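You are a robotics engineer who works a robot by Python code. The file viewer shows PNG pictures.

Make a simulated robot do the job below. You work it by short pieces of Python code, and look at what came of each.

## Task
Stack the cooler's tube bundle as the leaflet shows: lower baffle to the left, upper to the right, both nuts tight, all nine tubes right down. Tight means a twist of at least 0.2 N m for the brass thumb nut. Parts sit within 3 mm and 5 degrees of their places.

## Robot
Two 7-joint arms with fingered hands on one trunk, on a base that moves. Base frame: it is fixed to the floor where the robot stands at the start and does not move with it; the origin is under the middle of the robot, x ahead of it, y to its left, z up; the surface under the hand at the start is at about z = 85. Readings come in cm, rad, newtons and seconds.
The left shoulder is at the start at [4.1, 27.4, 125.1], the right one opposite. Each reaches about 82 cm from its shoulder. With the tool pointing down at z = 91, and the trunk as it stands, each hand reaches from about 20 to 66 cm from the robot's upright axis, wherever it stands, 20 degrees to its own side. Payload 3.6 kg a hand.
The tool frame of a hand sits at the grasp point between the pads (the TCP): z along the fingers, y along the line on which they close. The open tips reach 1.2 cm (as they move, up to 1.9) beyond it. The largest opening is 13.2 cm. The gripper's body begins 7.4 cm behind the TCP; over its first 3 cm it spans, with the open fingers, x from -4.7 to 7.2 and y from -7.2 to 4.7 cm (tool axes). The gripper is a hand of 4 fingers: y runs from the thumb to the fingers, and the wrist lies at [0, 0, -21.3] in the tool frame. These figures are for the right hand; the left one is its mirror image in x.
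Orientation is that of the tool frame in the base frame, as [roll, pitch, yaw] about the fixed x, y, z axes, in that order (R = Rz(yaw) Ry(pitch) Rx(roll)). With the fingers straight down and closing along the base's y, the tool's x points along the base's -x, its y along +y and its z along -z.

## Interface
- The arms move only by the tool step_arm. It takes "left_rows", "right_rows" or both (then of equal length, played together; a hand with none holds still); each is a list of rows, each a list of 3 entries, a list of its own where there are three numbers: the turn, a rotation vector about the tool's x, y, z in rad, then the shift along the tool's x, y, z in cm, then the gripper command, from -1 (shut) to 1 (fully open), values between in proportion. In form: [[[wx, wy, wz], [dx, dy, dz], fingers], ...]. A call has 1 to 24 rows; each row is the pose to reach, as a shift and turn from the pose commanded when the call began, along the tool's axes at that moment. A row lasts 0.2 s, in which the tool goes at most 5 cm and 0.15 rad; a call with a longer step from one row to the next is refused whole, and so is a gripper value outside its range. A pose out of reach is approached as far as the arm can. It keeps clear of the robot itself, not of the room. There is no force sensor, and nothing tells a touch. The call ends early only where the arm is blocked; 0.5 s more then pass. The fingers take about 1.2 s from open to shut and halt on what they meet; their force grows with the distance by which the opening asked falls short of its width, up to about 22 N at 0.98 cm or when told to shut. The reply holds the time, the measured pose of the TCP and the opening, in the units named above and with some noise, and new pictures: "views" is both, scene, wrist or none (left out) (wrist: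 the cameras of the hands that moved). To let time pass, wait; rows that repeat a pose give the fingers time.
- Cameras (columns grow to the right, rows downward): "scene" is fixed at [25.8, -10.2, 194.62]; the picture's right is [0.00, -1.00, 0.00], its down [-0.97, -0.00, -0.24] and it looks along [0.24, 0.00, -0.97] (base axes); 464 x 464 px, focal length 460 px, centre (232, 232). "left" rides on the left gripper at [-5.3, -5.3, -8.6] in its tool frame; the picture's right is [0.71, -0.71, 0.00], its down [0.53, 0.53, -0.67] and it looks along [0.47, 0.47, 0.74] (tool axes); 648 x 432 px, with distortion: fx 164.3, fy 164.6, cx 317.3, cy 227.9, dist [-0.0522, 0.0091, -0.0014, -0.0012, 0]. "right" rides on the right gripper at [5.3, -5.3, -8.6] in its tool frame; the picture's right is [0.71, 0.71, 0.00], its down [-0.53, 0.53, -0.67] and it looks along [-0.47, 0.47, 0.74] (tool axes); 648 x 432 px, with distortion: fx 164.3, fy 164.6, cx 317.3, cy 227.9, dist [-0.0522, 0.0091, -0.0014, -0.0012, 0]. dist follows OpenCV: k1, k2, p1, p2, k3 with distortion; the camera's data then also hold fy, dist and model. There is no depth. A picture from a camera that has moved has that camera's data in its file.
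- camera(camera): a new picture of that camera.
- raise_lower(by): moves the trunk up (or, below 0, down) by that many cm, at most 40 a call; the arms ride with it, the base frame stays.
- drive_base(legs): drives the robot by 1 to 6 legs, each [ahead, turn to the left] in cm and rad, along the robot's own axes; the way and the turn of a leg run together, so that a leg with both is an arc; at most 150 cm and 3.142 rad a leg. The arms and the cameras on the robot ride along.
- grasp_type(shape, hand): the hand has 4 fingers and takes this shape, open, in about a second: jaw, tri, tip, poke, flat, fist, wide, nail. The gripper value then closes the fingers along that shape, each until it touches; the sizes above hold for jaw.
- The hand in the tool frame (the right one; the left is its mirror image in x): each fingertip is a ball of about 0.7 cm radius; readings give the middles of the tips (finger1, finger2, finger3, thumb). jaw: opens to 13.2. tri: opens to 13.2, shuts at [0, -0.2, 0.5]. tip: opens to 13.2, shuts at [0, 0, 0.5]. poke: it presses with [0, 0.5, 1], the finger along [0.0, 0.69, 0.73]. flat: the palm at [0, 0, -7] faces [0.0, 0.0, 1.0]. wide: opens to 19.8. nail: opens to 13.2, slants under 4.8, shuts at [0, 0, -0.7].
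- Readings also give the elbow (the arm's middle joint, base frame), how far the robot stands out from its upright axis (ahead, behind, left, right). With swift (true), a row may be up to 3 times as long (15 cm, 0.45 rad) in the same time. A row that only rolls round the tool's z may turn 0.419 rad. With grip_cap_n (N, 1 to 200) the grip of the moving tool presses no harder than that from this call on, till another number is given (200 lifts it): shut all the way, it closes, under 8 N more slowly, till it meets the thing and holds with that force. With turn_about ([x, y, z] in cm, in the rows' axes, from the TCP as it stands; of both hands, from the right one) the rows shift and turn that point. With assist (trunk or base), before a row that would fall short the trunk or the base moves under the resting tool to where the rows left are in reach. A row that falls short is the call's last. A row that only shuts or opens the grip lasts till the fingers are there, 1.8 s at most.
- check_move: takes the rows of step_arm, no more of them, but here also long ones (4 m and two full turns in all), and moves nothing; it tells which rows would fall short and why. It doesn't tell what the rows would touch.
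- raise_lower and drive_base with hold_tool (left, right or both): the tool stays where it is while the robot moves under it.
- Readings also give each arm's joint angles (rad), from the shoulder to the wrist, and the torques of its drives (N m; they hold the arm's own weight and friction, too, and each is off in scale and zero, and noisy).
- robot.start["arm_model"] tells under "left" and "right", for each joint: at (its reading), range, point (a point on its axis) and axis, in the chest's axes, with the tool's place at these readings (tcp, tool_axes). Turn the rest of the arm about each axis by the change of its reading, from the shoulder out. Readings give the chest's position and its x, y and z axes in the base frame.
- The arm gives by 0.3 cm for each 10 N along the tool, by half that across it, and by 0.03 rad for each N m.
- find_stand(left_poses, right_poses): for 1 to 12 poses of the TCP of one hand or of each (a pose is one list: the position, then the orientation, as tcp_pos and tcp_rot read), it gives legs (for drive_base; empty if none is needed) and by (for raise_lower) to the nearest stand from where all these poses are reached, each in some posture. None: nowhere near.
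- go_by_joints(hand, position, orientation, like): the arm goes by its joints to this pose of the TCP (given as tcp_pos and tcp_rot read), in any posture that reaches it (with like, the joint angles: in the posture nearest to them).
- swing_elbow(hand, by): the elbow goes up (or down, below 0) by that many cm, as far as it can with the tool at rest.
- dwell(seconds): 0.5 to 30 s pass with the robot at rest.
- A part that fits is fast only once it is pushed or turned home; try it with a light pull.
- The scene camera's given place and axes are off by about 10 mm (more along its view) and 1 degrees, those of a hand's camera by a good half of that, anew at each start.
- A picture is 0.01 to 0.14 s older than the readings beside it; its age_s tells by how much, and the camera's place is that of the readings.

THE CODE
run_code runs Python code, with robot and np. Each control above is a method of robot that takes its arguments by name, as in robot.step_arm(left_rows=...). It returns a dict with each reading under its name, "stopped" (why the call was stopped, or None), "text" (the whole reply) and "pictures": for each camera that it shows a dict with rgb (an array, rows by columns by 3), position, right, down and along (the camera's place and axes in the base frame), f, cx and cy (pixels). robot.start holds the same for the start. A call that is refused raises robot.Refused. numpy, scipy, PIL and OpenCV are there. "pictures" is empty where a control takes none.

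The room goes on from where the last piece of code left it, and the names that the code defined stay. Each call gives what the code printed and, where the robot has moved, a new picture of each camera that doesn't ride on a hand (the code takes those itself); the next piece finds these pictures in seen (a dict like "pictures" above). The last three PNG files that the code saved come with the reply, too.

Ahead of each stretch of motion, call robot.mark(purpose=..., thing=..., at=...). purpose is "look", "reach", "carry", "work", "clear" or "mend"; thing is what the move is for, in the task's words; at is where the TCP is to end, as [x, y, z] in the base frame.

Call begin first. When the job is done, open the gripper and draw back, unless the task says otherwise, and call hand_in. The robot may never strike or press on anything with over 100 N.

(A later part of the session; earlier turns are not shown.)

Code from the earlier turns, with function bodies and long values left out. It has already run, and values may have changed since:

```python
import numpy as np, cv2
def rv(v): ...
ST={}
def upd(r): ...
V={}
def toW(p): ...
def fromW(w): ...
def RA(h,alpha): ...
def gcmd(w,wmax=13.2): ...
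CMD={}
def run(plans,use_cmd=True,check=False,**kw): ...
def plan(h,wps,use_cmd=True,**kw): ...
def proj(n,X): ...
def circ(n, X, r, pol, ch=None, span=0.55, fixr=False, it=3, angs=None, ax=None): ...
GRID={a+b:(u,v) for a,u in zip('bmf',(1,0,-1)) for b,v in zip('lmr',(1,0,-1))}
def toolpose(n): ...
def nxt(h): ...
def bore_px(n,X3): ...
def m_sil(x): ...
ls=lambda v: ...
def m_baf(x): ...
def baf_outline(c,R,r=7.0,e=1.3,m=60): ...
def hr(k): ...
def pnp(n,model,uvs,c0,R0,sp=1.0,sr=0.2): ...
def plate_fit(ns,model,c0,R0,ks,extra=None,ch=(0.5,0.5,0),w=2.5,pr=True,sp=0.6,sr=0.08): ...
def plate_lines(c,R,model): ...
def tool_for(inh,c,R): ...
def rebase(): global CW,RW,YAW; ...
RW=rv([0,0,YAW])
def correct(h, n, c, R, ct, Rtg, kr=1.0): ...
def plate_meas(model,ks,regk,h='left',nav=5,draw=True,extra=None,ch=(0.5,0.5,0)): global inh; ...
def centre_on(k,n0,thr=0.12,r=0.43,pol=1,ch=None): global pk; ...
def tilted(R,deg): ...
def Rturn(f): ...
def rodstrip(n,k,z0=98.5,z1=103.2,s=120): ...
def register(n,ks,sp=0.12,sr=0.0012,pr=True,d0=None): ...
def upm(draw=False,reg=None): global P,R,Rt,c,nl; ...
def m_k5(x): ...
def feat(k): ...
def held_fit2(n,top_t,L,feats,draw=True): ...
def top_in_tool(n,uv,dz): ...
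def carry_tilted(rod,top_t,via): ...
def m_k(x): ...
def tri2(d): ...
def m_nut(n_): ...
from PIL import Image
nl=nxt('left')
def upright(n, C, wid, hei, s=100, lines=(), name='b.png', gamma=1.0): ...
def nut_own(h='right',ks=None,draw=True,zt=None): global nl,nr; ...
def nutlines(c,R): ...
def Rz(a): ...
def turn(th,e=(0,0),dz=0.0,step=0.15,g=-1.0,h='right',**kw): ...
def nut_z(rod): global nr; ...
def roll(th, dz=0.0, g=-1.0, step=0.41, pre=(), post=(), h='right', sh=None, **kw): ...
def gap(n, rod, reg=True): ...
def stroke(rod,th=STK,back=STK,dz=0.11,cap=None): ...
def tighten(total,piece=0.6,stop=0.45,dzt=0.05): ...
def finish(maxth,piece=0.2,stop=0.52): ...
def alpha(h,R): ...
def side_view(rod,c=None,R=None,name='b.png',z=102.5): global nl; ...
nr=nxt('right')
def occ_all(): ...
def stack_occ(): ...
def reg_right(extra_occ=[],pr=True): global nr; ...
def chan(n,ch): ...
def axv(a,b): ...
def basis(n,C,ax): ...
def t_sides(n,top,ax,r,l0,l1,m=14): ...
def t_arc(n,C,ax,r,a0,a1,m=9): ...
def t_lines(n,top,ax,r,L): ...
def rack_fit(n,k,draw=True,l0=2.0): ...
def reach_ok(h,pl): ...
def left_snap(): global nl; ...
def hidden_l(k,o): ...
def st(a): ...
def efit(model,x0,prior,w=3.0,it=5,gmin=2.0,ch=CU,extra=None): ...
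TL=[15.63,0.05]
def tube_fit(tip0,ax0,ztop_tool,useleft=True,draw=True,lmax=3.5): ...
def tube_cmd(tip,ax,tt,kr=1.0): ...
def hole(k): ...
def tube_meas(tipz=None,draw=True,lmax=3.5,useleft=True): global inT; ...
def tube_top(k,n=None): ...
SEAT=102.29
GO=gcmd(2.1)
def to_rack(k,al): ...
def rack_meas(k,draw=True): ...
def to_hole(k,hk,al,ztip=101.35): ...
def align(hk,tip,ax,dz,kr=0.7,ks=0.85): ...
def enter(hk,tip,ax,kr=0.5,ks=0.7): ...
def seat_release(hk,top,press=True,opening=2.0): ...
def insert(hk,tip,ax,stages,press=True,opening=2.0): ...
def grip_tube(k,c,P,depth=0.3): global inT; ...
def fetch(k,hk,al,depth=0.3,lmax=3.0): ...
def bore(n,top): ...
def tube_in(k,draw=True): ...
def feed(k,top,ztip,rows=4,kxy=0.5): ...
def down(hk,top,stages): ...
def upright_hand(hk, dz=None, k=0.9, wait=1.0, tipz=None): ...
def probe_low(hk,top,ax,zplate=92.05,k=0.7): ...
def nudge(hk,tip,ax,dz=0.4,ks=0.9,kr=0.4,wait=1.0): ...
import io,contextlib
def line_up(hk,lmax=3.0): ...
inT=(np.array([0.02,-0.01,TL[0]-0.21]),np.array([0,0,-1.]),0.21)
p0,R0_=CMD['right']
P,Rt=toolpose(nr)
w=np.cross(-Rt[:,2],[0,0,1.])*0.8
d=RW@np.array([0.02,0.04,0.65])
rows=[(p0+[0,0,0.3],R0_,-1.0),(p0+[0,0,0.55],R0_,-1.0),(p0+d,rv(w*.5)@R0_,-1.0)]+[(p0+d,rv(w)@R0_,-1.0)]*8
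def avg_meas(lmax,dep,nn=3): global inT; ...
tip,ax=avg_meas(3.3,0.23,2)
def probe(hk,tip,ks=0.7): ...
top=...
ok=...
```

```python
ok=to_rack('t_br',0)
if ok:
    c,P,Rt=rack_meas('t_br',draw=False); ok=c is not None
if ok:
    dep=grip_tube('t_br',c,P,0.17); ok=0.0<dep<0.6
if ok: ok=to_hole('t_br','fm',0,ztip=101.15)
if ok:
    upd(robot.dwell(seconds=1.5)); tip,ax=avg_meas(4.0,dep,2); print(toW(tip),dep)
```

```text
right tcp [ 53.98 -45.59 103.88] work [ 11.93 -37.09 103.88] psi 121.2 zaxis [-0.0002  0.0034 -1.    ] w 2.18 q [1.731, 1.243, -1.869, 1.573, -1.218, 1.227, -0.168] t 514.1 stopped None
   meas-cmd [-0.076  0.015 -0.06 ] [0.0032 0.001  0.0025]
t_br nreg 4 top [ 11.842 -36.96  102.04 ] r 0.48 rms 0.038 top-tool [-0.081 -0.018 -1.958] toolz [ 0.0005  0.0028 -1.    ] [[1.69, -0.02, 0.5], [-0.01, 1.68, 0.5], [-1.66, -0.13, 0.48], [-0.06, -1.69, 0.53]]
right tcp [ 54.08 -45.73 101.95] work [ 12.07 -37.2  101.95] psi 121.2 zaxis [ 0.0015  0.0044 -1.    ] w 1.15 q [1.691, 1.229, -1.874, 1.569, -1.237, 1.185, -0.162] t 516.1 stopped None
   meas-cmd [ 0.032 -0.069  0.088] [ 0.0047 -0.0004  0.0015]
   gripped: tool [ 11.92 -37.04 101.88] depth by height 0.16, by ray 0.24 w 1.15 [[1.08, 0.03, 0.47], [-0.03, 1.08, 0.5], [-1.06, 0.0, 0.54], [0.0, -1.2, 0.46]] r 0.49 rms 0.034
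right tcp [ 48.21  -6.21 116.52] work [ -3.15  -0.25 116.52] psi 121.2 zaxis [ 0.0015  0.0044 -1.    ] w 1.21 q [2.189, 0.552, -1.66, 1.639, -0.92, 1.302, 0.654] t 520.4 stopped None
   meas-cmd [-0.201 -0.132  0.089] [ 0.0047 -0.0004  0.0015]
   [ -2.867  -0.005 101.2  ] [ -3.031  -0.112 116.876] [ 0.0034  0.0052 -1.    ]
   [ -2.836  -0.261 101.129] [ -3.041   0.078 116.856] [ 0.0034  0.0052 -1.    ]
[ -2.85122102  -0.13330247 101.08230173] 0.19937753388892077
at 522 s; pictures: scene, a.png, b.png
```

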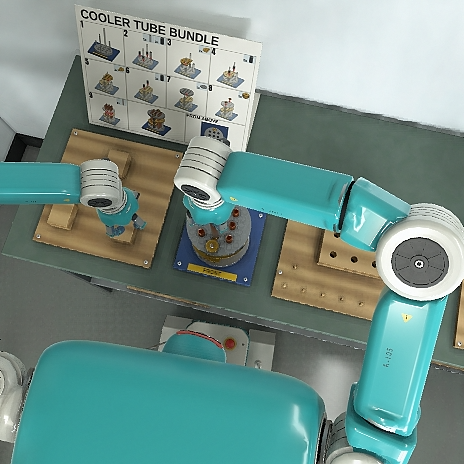

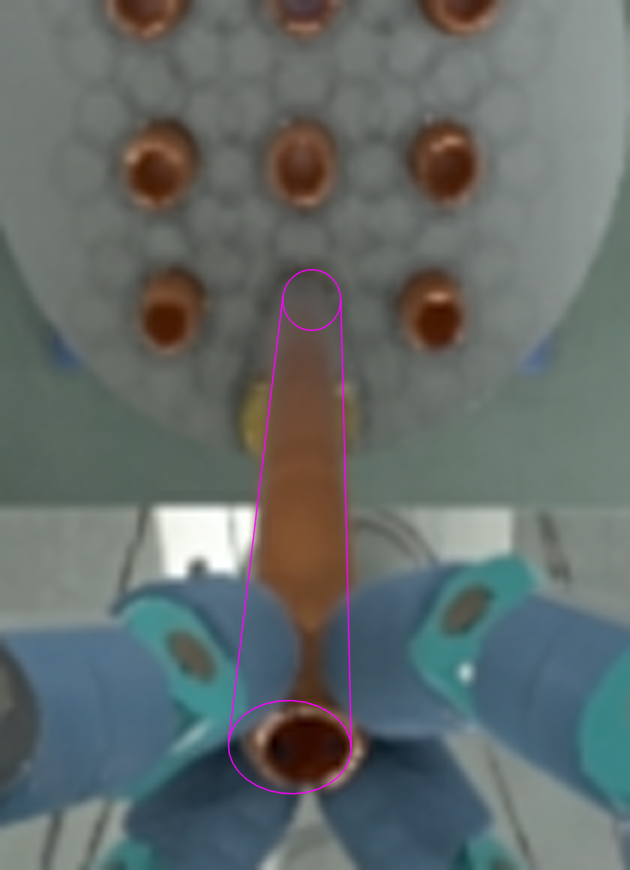

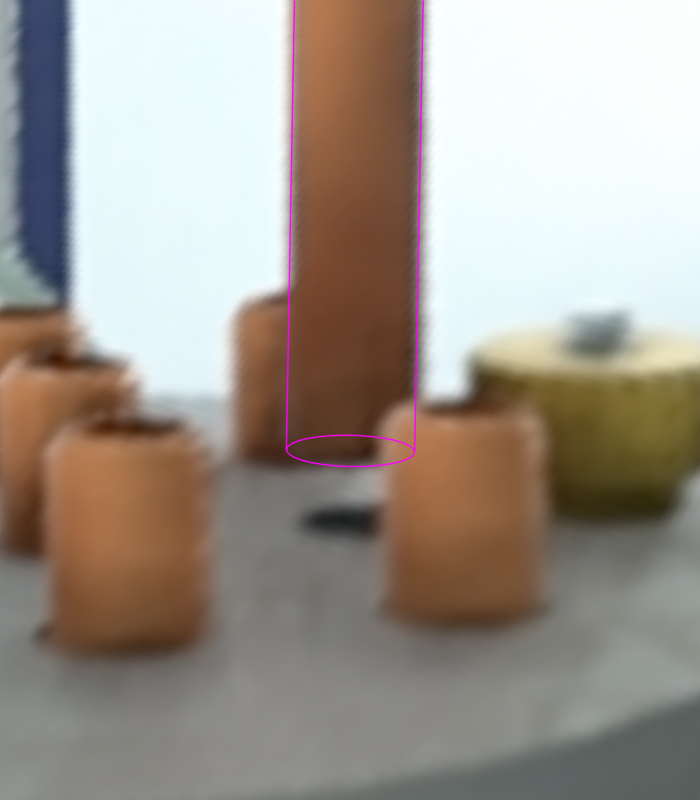

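```python
p0,R0_=CMD['right']
w=np.cross(axv(-0.008,-0.004),[0,0,1.]); d=RW@np.array([-0.02,0.10,-0.25])
run({'right':[(p0+d*f,rv(w*f)@R0_,-1.0) for f in (0.25,0.75)+(1.0,)*8]})
def bore(n,top):
    best=None
    for ch,sp in (((1,0,-0.3),0.4),((.5,.5,0),0.45),((1,0,0),0.3)):
        c,r_,rms,con=circ(n,top,r=0.47,pol=1,ch=ch,span=sp); sc=rms+abs(r_-0.47)
        if best is None or sc<best[0]: best=(sc,proj(n,c)[0],r_,rms)
    return best[1:]
tip,ax=avg_meas(4.0,dep,2); print(toW(tip))
```

```text
right tcp [ 48.33  -5.96 116.34] work [ -3.09   0.02 116.34] psi 121.2 zaxis [-0.0077  0.0058 -1.    ] w 1.23 q [2.183, 0.543, -1.66, 1.628, -0.915, 1.306, 0.651] t 524.9 stopped None
   meas-cmd [-0.125  0.039  0.159] [0.0078 0.0009 0.0015]
   [ -3.09   -0.132 100.998] [ -3.048   0.25  116.647] [-0.0082  0.0019 -1.    ]
   [ -3.006   0.117 101.028] [ -3.012   0.091 116.685] [-0.0082  0.0019 -1.    ]
[ -3.04800811  -0.00781028 100.89554691]
at 525 s; pictures: scene, a.png, b.png
```

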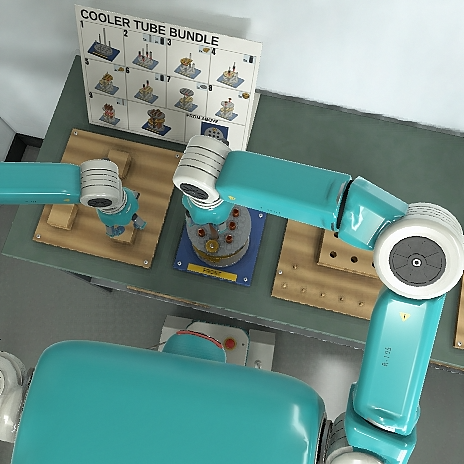

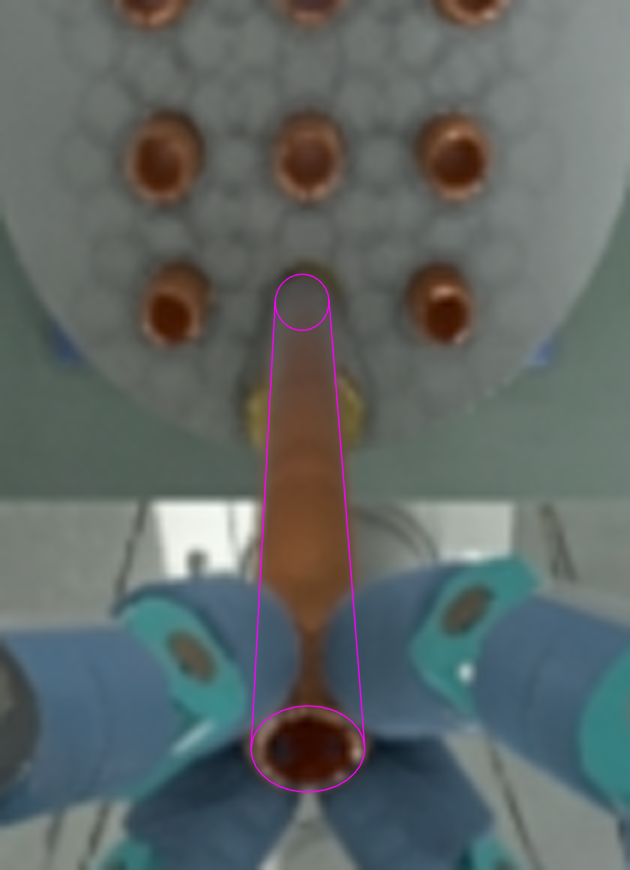

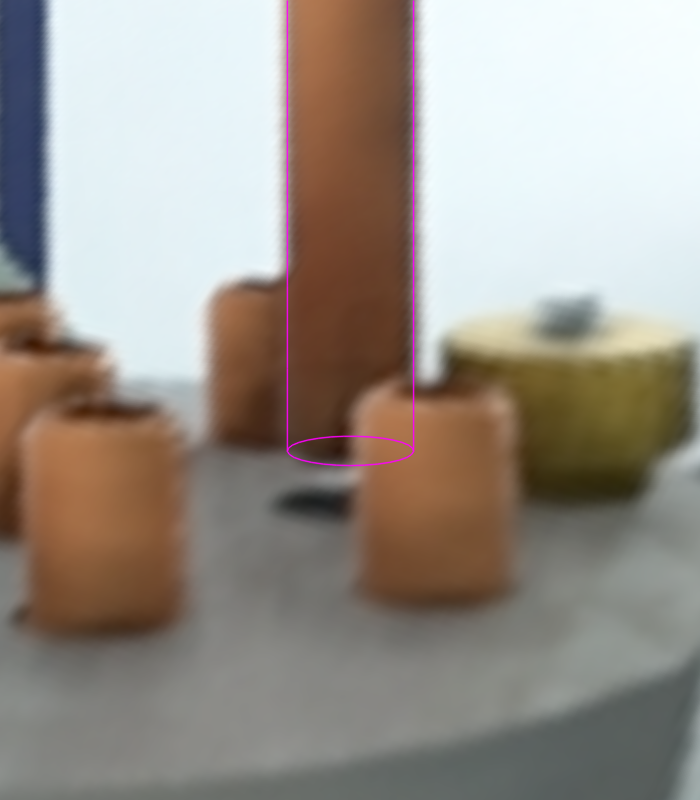

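```python
tip=fromW(np.array([-3.01,0.10,100.95])); inT=(np.array([0.02,-0.01,TL[0]-0.24]),np.array([0,0,-1.]),0.24)
def down(hk,top,stages):
    for zt in stages:
        n=max(2,int(np.ceil((top[2]-TL[0]-zt)/1.3)))
        top,ax,slip=feed(hk,top,zt,rows=n); print('   ',ST['right_joint torques'])
        if slip>0.2 or top[2]-TL[0]>zt+0.3: print('STUCK',hk,zt); return top,False
    return top,True
top,ok=probe('fm',tip,ks=0.8); print(ok)
for zt in (95.5,91.55,87.85):
    if ok: top,ok=down('fm',top,(zt,))
print(ok,toW(toolpose(nr)[0]),ST['right_joint torques'])
if ok: ok=seat_release('fm',top,press=False,opening=1.85)
print(ok)
```

```text
right tcp [ 48.32  -5.96 115.62] work [ -3.1    0.02 115.62] psi 121.2 zaxis [-0.0077  0.0058 -1.    ] w 1.23 q [2.173, 0.539, -1.667, 1.637, -0.927, 1.292, 0.656] t 526.7 stopped None
   meas-cmd [-0.154  0.117  0.239] [0.0078 0.0009 0.0015]
top [ -2.982  -0.001 115.965] at sheet [-3.009 -0.03 ] tilt [0.0017 0.0019] tip [ -3.009  -0.03  100.335] slip 0.103 tool [ -3.06  -0.02 115.62] toolz [-0.008   0.0038] cmd z 115.38 [(10, 0.64), (8, 0.81), (10, 0.11), (10, 0.14)] bore 0.48 0.017
[11.55, 5.14, 4.57, -3.06, -0.03, -0.15, 0.06]
True
right tcp [ 48.26  -6.19 110.75] work [ -3.1   -0.22 110.75] psi 121.2 zaxis [-0.0077  0.0058 -1.    ] w 1.22 q [2.112, 0.506, -1.716, 1.688, -1.002, 1.192, 0.702] t 528.5 stopped None
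   meas-cmd [-0.156 -0.121  0.204] [0.0078 0.0009 0.0015]
top [ -2.995   0.114 111.078] at sheet [-2.871  0.102] tilt [-0.0118  0.0011] tip [-2.811  0.097 95.449] slip 0.156 tool [ -3.1    0.11 110.68] toolz [-0.0071  0.0019] cmd z 110.55 [(11, 0.72), (12, 0.31), (10, 0.1), (10, 0.1)] bore 0.47 0.014
    [11.84, 5.99, 4.43, -2.86, 0.0, -0.06, 0.0]
right tcp [ 48.39  -6.21 106.83] work [ -2.97  -0.21 106.83] psi 121.2 zaxis [-0.0094  0.0048 -0.9999] w 1.23 q [2.059, 0.471, -1.759, 1.709, -1.066, 1.119, 0.735] t 531.0 stopped None
   meas-cmd [-0.03  -0.052  0.182] [0.0064 0.0023 0.0015]
top [ -2.906  -0.113 107.128] at sheet [-2.931  0.014] tilt [ 0.0038 -0.0195] tip [-2.965  0.191 91.502] slip 0.154 tool [ -3.04  -0.11 106.74] toolz [-0.0071  0.0036] cmd z 106.65 [(14, 0.15), (14, 0.12), (10, 0.22), (10, 0.04)] bore 0.48 0.035
    [12.24, 5.73, 4.85, -2.62, 0.0, -0.06, 0.01]
right tcp [ 48.39  -6.2  103.11] work [ -2.97  -0.2  103.11] psi 121.2 zaxis [-0.0077  0.0058 -1.    ] w 1.17 q [2.03, 0.429, -1.819, 1.719, -1.108, 1.04, 0.761] t 532.5 stopped None
   meas-cmd [ 0.007 -0.099  0.111] [0.0078 0.0009 0.0015]
R356 no features
top [ -3.125  -0.055 103.341] at sheet [-2.985  0.   ] tilt [-0.0508 -0.0197] tip [-2.332  0.254 87.734] slip -0.014 tool [ -3.15  -0.04 103.12] toolz [-0.0086  0.0028] cmd z 103.00 [] bore 0.47 0.041
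    [11.51, 5.76, 4.82, -2.19, 0.18, -0.04, -0.05]
True [ -3.14879595  -0.04022066 103.11517116] [11.51, 5.76, 4.82, -2.19, 0.18, -0.04, -0.05]
right tcp [ 48.38  -6.21 103.14] work [ -2.98  -0.21 103.14] psi 121.2 zaxis [-0.0077  0.0058 -1.    ] w 1.8 q [2.028, 0.429, -1.817, 1.719, -1.108, 1.04, 0.761] t 533.6 stopped None
   meas-cmd [-0.    -0.112  0.141] [0.0078 0.0009 0.0015]
R358 no features
fm released, top (np.float64(102.262), array([-0.   ,  0.016]), 0.444, 0.054)
True
at 534 s; pictures: scene, b.png
```

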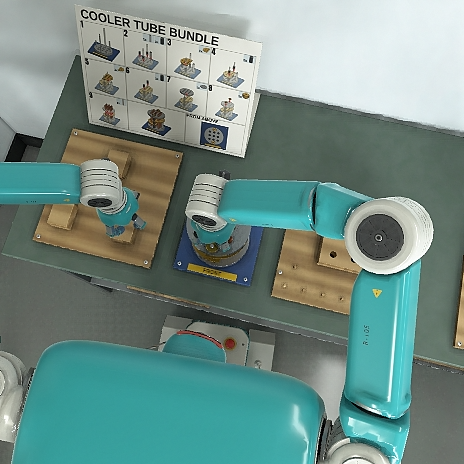

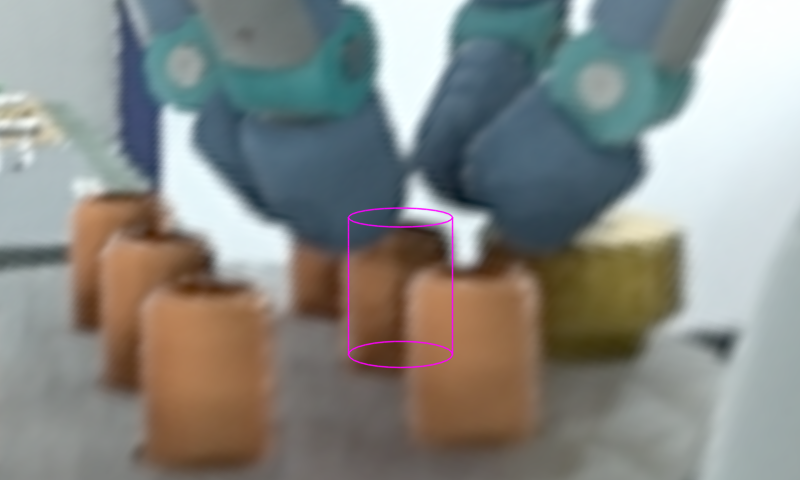

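```python
p0,R0_=CMD['right']; Pe=fromW(np.array([-1.0,-23,109.0])); Re=RA('right',0)
robot.mark(purpose='clear',thing='tube bundle',at=Pe.round(1).tolist())
pl=plan('right',[(p0+[0,0,3.0],R0_,GO),(fromW(np.array([-2.5,-7,109.0])),Re,-0.1),(Pe,Re,1.0,2)],vmax=3.5)
if reach_ok('right',pl): run({'right':pl})
reg_right(); left_snap()
for k in GRID: print(k,'right cam',tube_top(k,nr))
L=sum([t_lines(nl,np.r_[hole(k)[:2],SEAT],axv(0,0),0.65,0.01)[2:3] for k in GRID],[])
upright(nl,fromW(np.array([0,0,95.5])),18,20,50,lines=L,gamma=0.7,name='a.png')
upright(nr,fromW(np.array([0,0,95.5])),18,20,50,lines=sum([t_lines(nr,np.r_[hole(k)[:2],SEAT],axv(0,0),0.65,0.01)[2:3] for k in GRID],[]),gamma=0.7,name='b.png')
Image.fromarray(robot.camera(camera='scene')['pictures']['scene']['rgb']).resize((1160,1160),Image.LANCZOS).save('s.png')
```

```text
right tcp [ 44.72 -28.74 109.04] work [ -1.11 -22.96 109.04] psi 121.2 zaxis [-0.     0.007 -1.   ] w 12.24 q [2.042, 1.182, -1.897, 2.121, -1.182, 1.173, 0.435] t 536.1 stopped None
   meas-cmd [-0.11  0.04  0.04] [0.0068 0.0017 0.0015]
R360 reg 4 med 0.13 max 0.17 [-0.001 -0.    -0.     0.145 -0.192 -0.095]
bl right cam (np.float64(102.276), array([-0.057, -0.007]), 0.49, 0.039)
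bm right cam (np.float64(102.246), array([-0.061, -0.008]), 0.487, 0.027)
br right cam (np.float64(102.215), array([-0.029, -0.004]), 0.489, 0.021)
ml right cam (np.float64(102.271), array([-0.043, -0.01 ]), 0.474, 0.03)
mm right cam (np.float64(102.257), array([-0.033, -0.009]), 0.481, 0.028)
mr right cam (np.float64(102.223), array([-0.027, -0.008]), 0.466, 0.027)
fl right cam (np.float64(102.262), array([0.001, 0.001]), 0.481, 0.042)
fm right cam (np.float64(102.271), array([-0.028, -0.011]), 0.454, 0.027)
fr right cam (np.float64(102.225), array([-0.012, -0.006]), 0.442, 0.025)
at 536 s; pictures: scene, a.png, b.png, s.png
```

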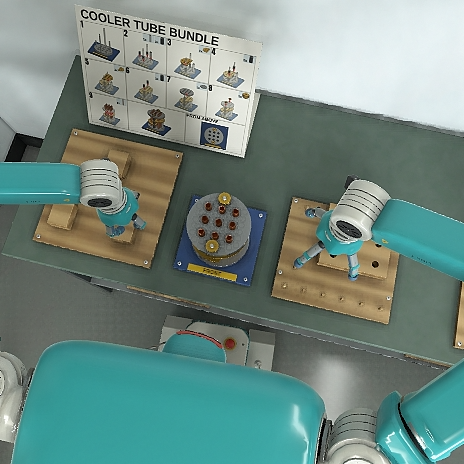

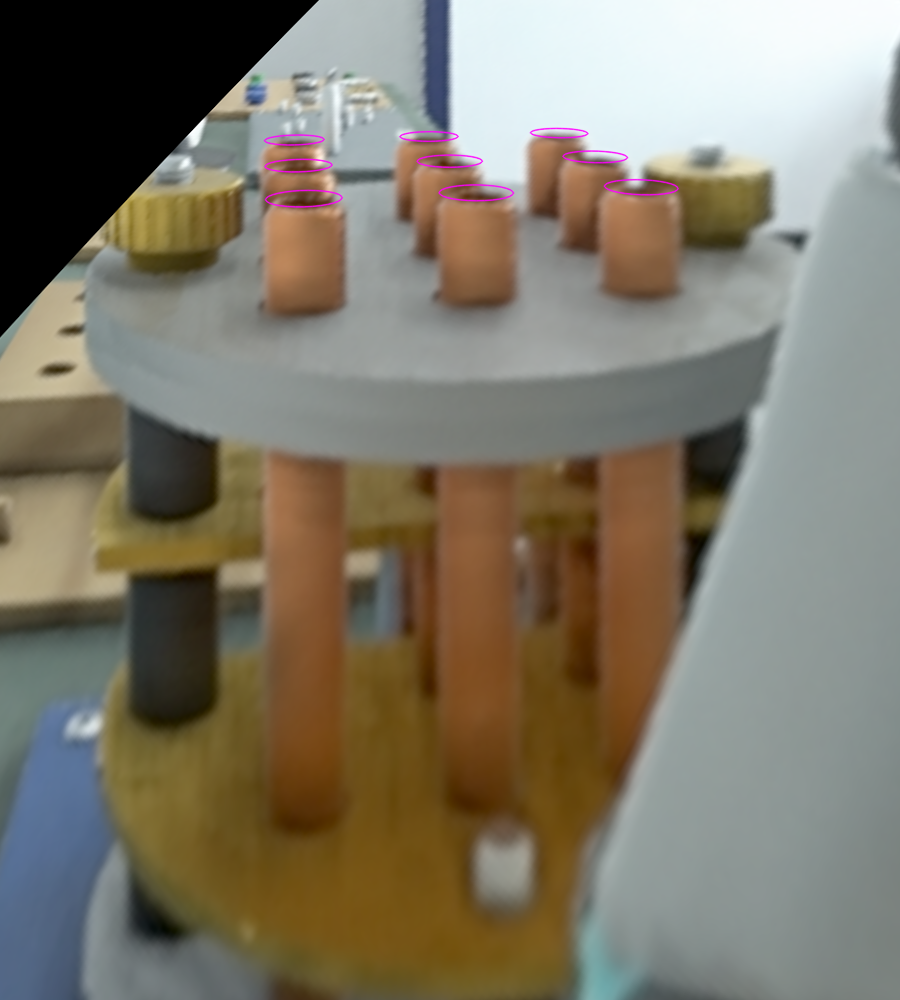

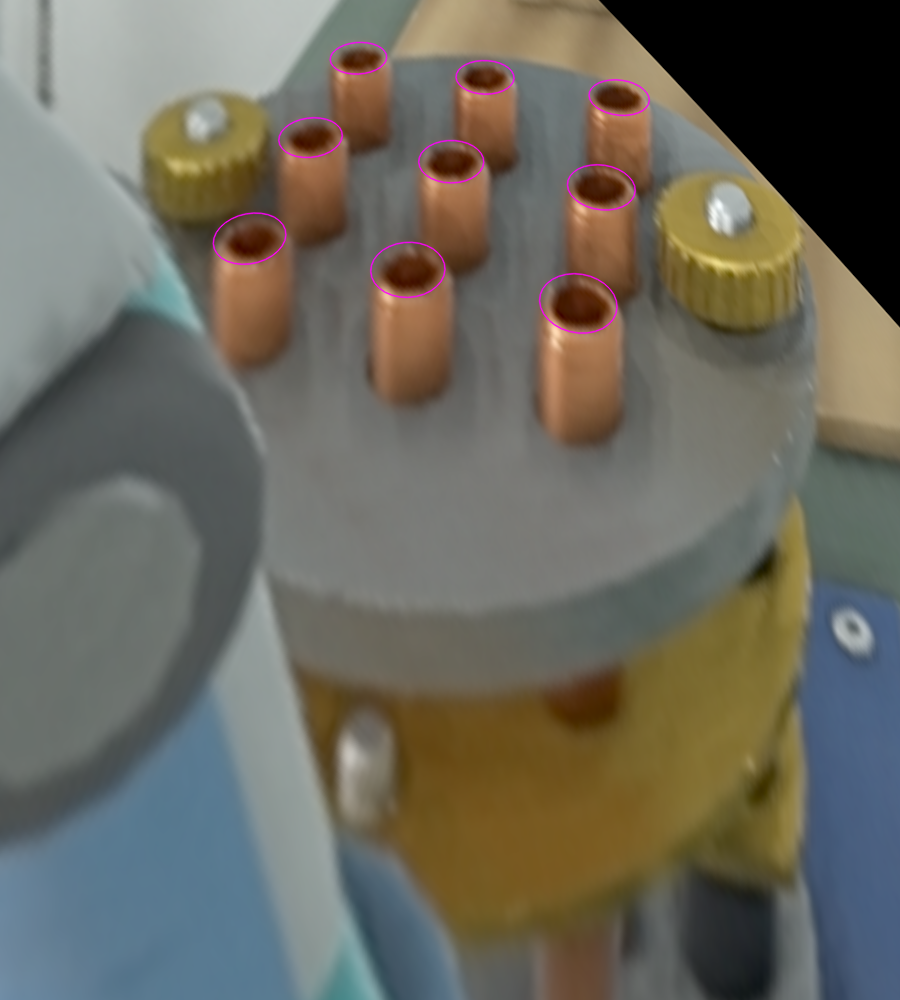

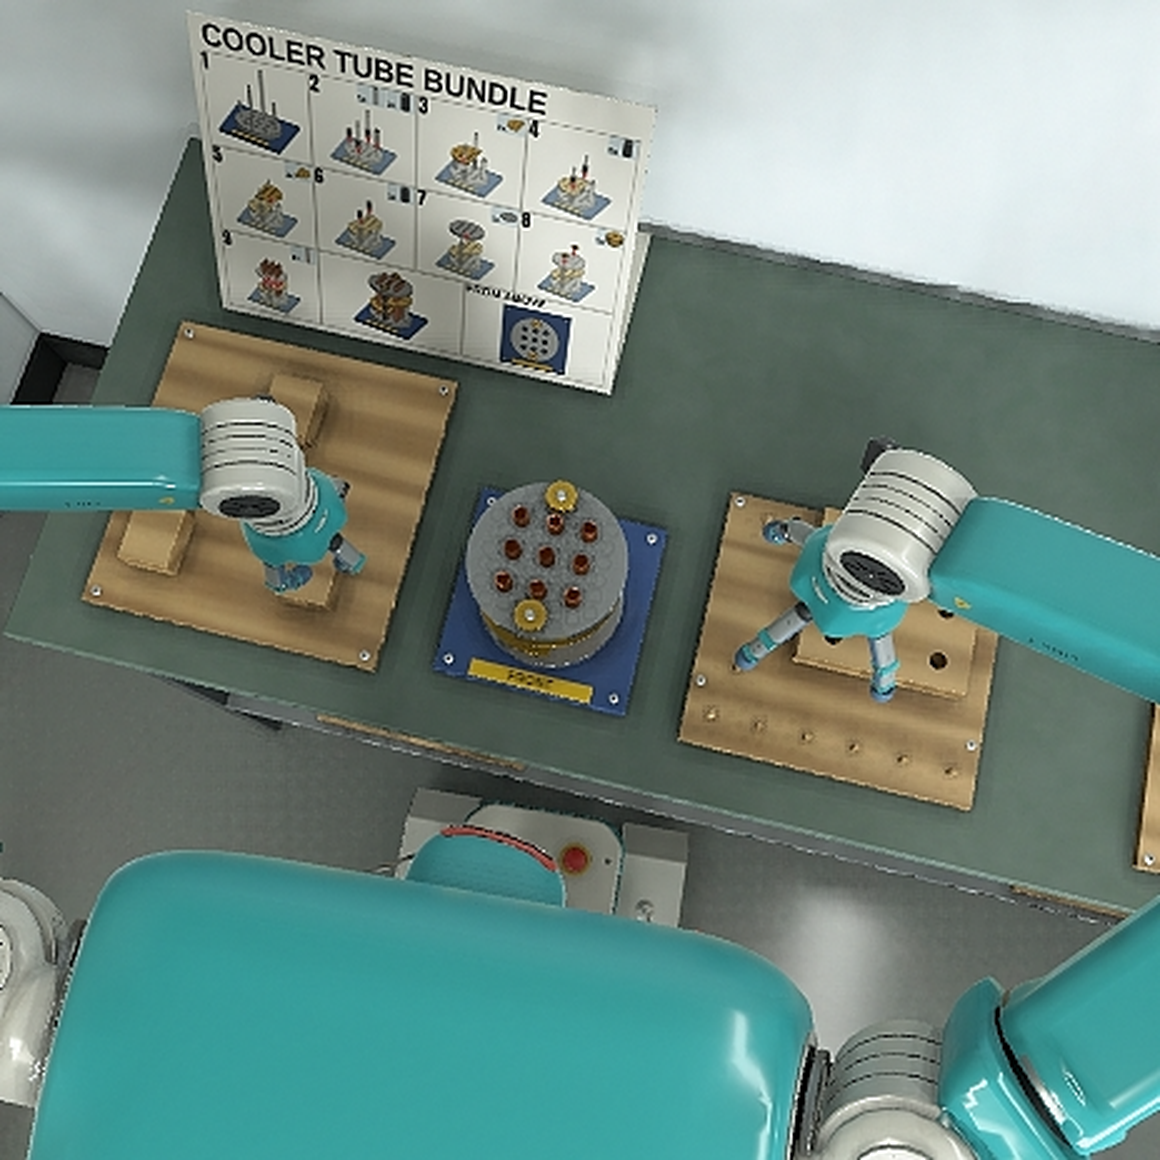

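```python
Ls=[k for k in V if k.startswith('L') and k[1:].isdigit() and int(k[1:])>=140]; print(Ls[:6],Ls[-1])
ims=[]
for n_ in (Ls[2] if 'L146' not in V else 'L146',nl):
    ims.append(np.hstack([upright(n_,fromW(np.array([u,0,101.4])),3.6,3.0,150,gamma=0.7,name=None) for u in (5.4,-5.4)]))
Image.fromarray(np.vstack(ims)).save('a.png')
p0,R0_=CMD['left']; Pe=fromW(np.array([-3.2,26,109.0]))
robot.mark(purpose='clear',thing='tube bundle',at=Pe.round(1).tolist())
pl=plan('left',[(Pe,R0_,gcmd(14.0,19.8),6)],vmax=3.0)
if reach_ok('left',pl): run({'left':pl+pl[-1:]})
Image.fromarray(robot.camera(camera='scene')['pictures']['scene']['rgb']).resize((1160,1160),Image.LANCZOS).save('s.png')
Image.fromarray(robot.camera(camera='left')['pictures']['left']['rgb']).resize((1296,864),Image.LANCZOS).save('l.png')
```

```text
['L140', 'L141', 'L142', 'L143', 'L144', 'L146'] L361
left tcp [ 54.48  19.26 108.97] work [ -3.19  25.98 108.97] psi 61.2 zaxis [-0.0031  0.0017 -1.    ] w 13.37 q [1.62, 1.297, -1.422, 2.072, -1.323, 1.456, 0.752] t 538.5 stopped None
   meas-cmd [ 0.008 -0.022 -0.03 ] [0.0009 0.0035 0.0017]
at 539 s; pictures: scene, a.png, s.png, l.png
```

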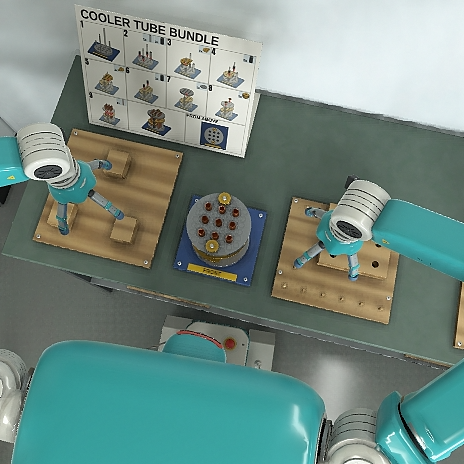

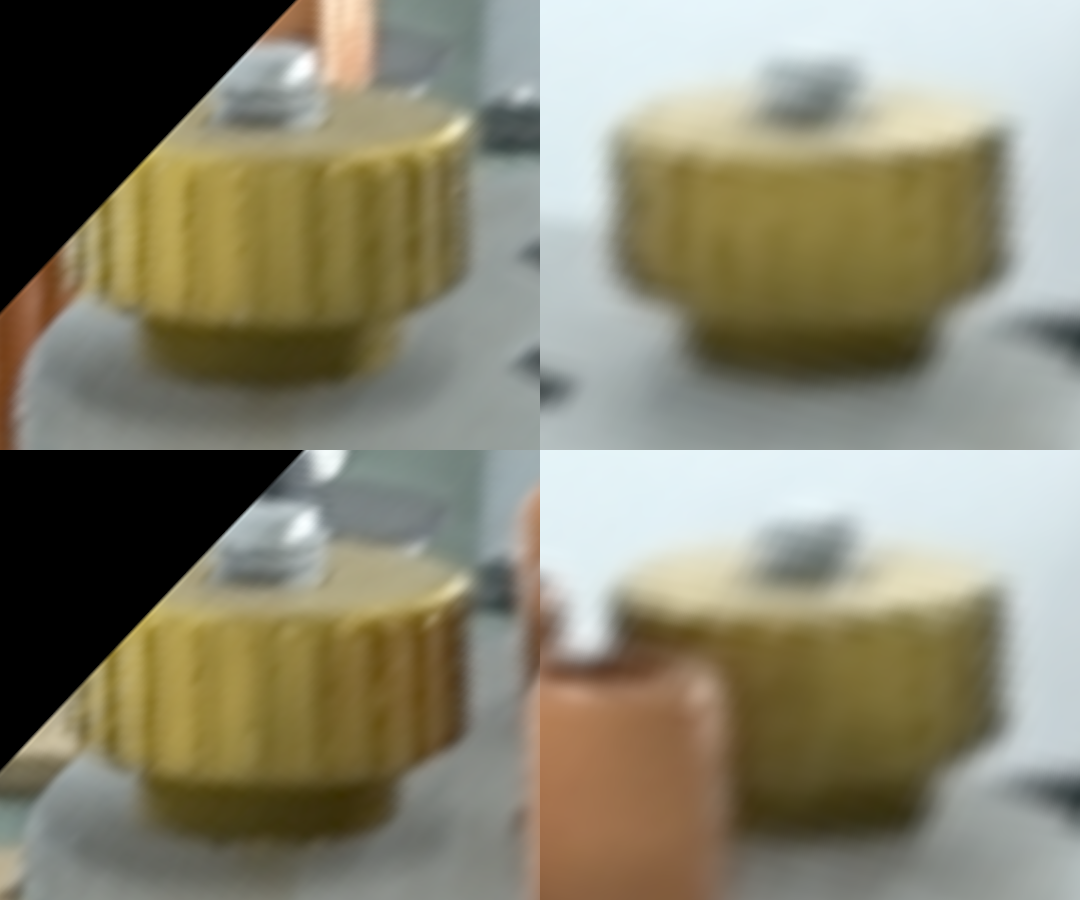

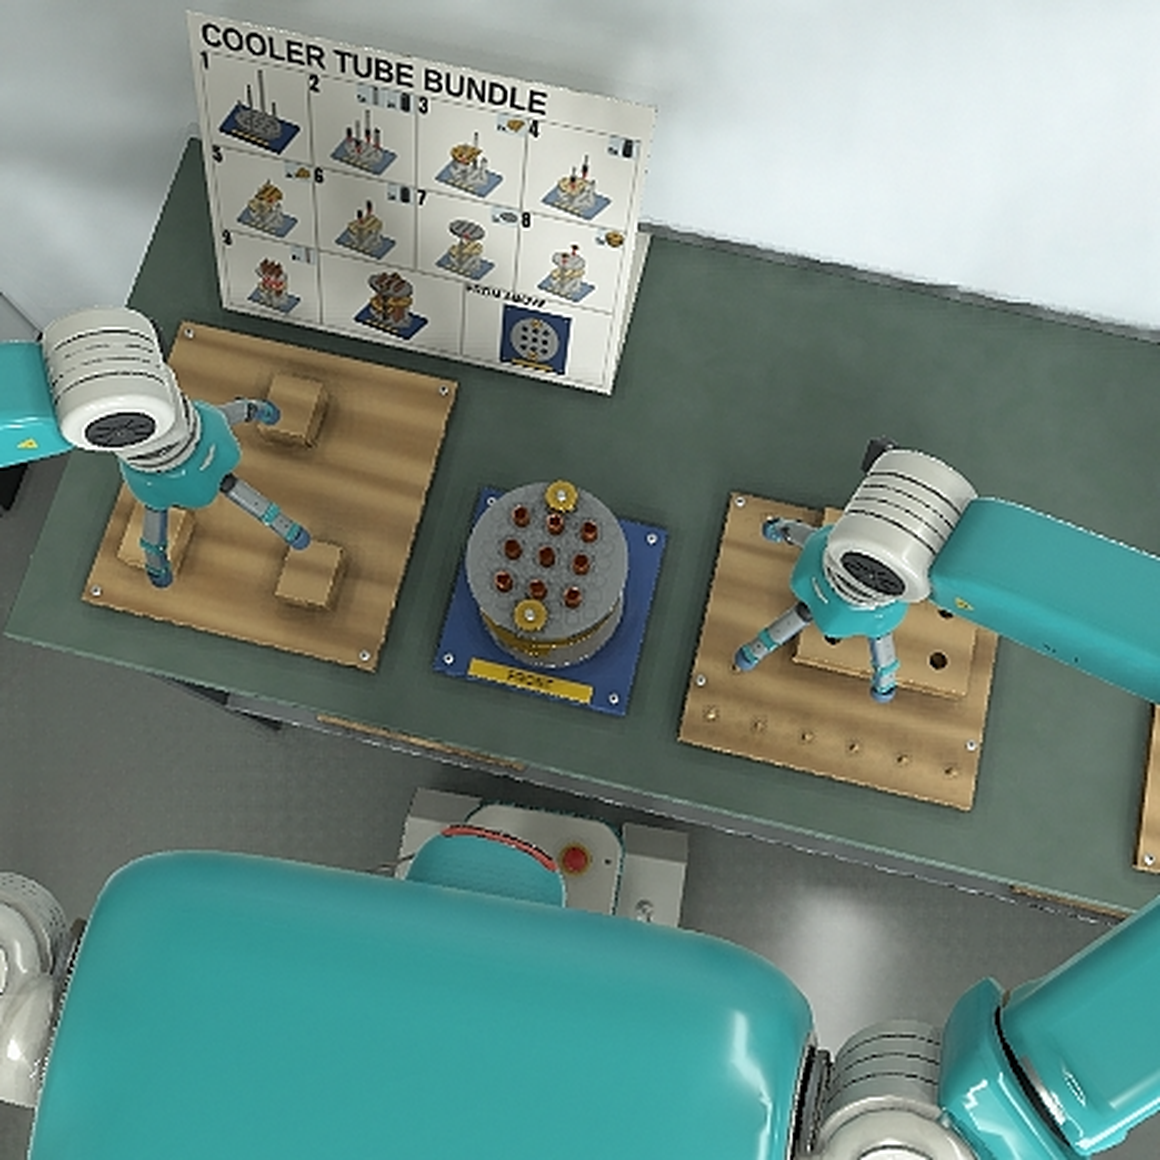

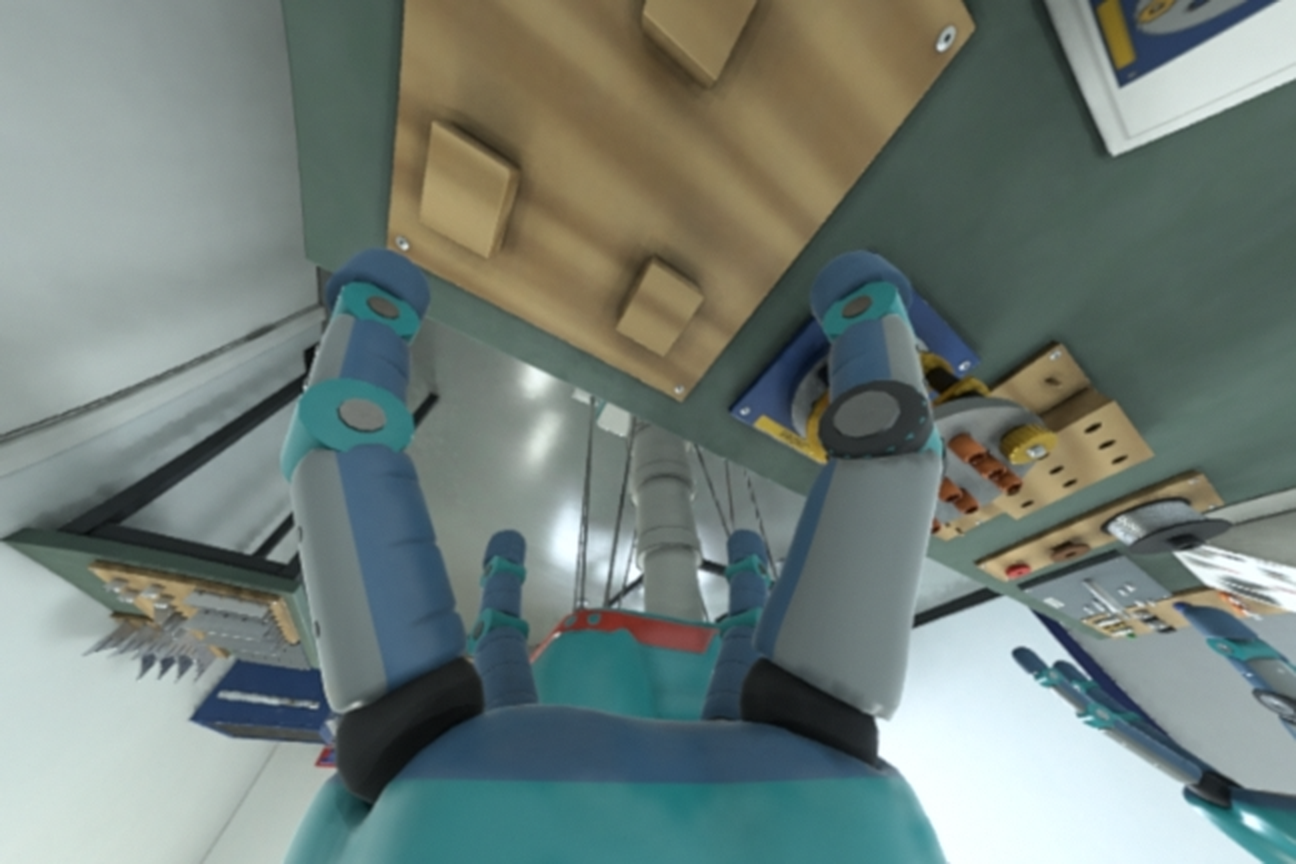

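Request:
hand_in()

```text
Handed in.
```

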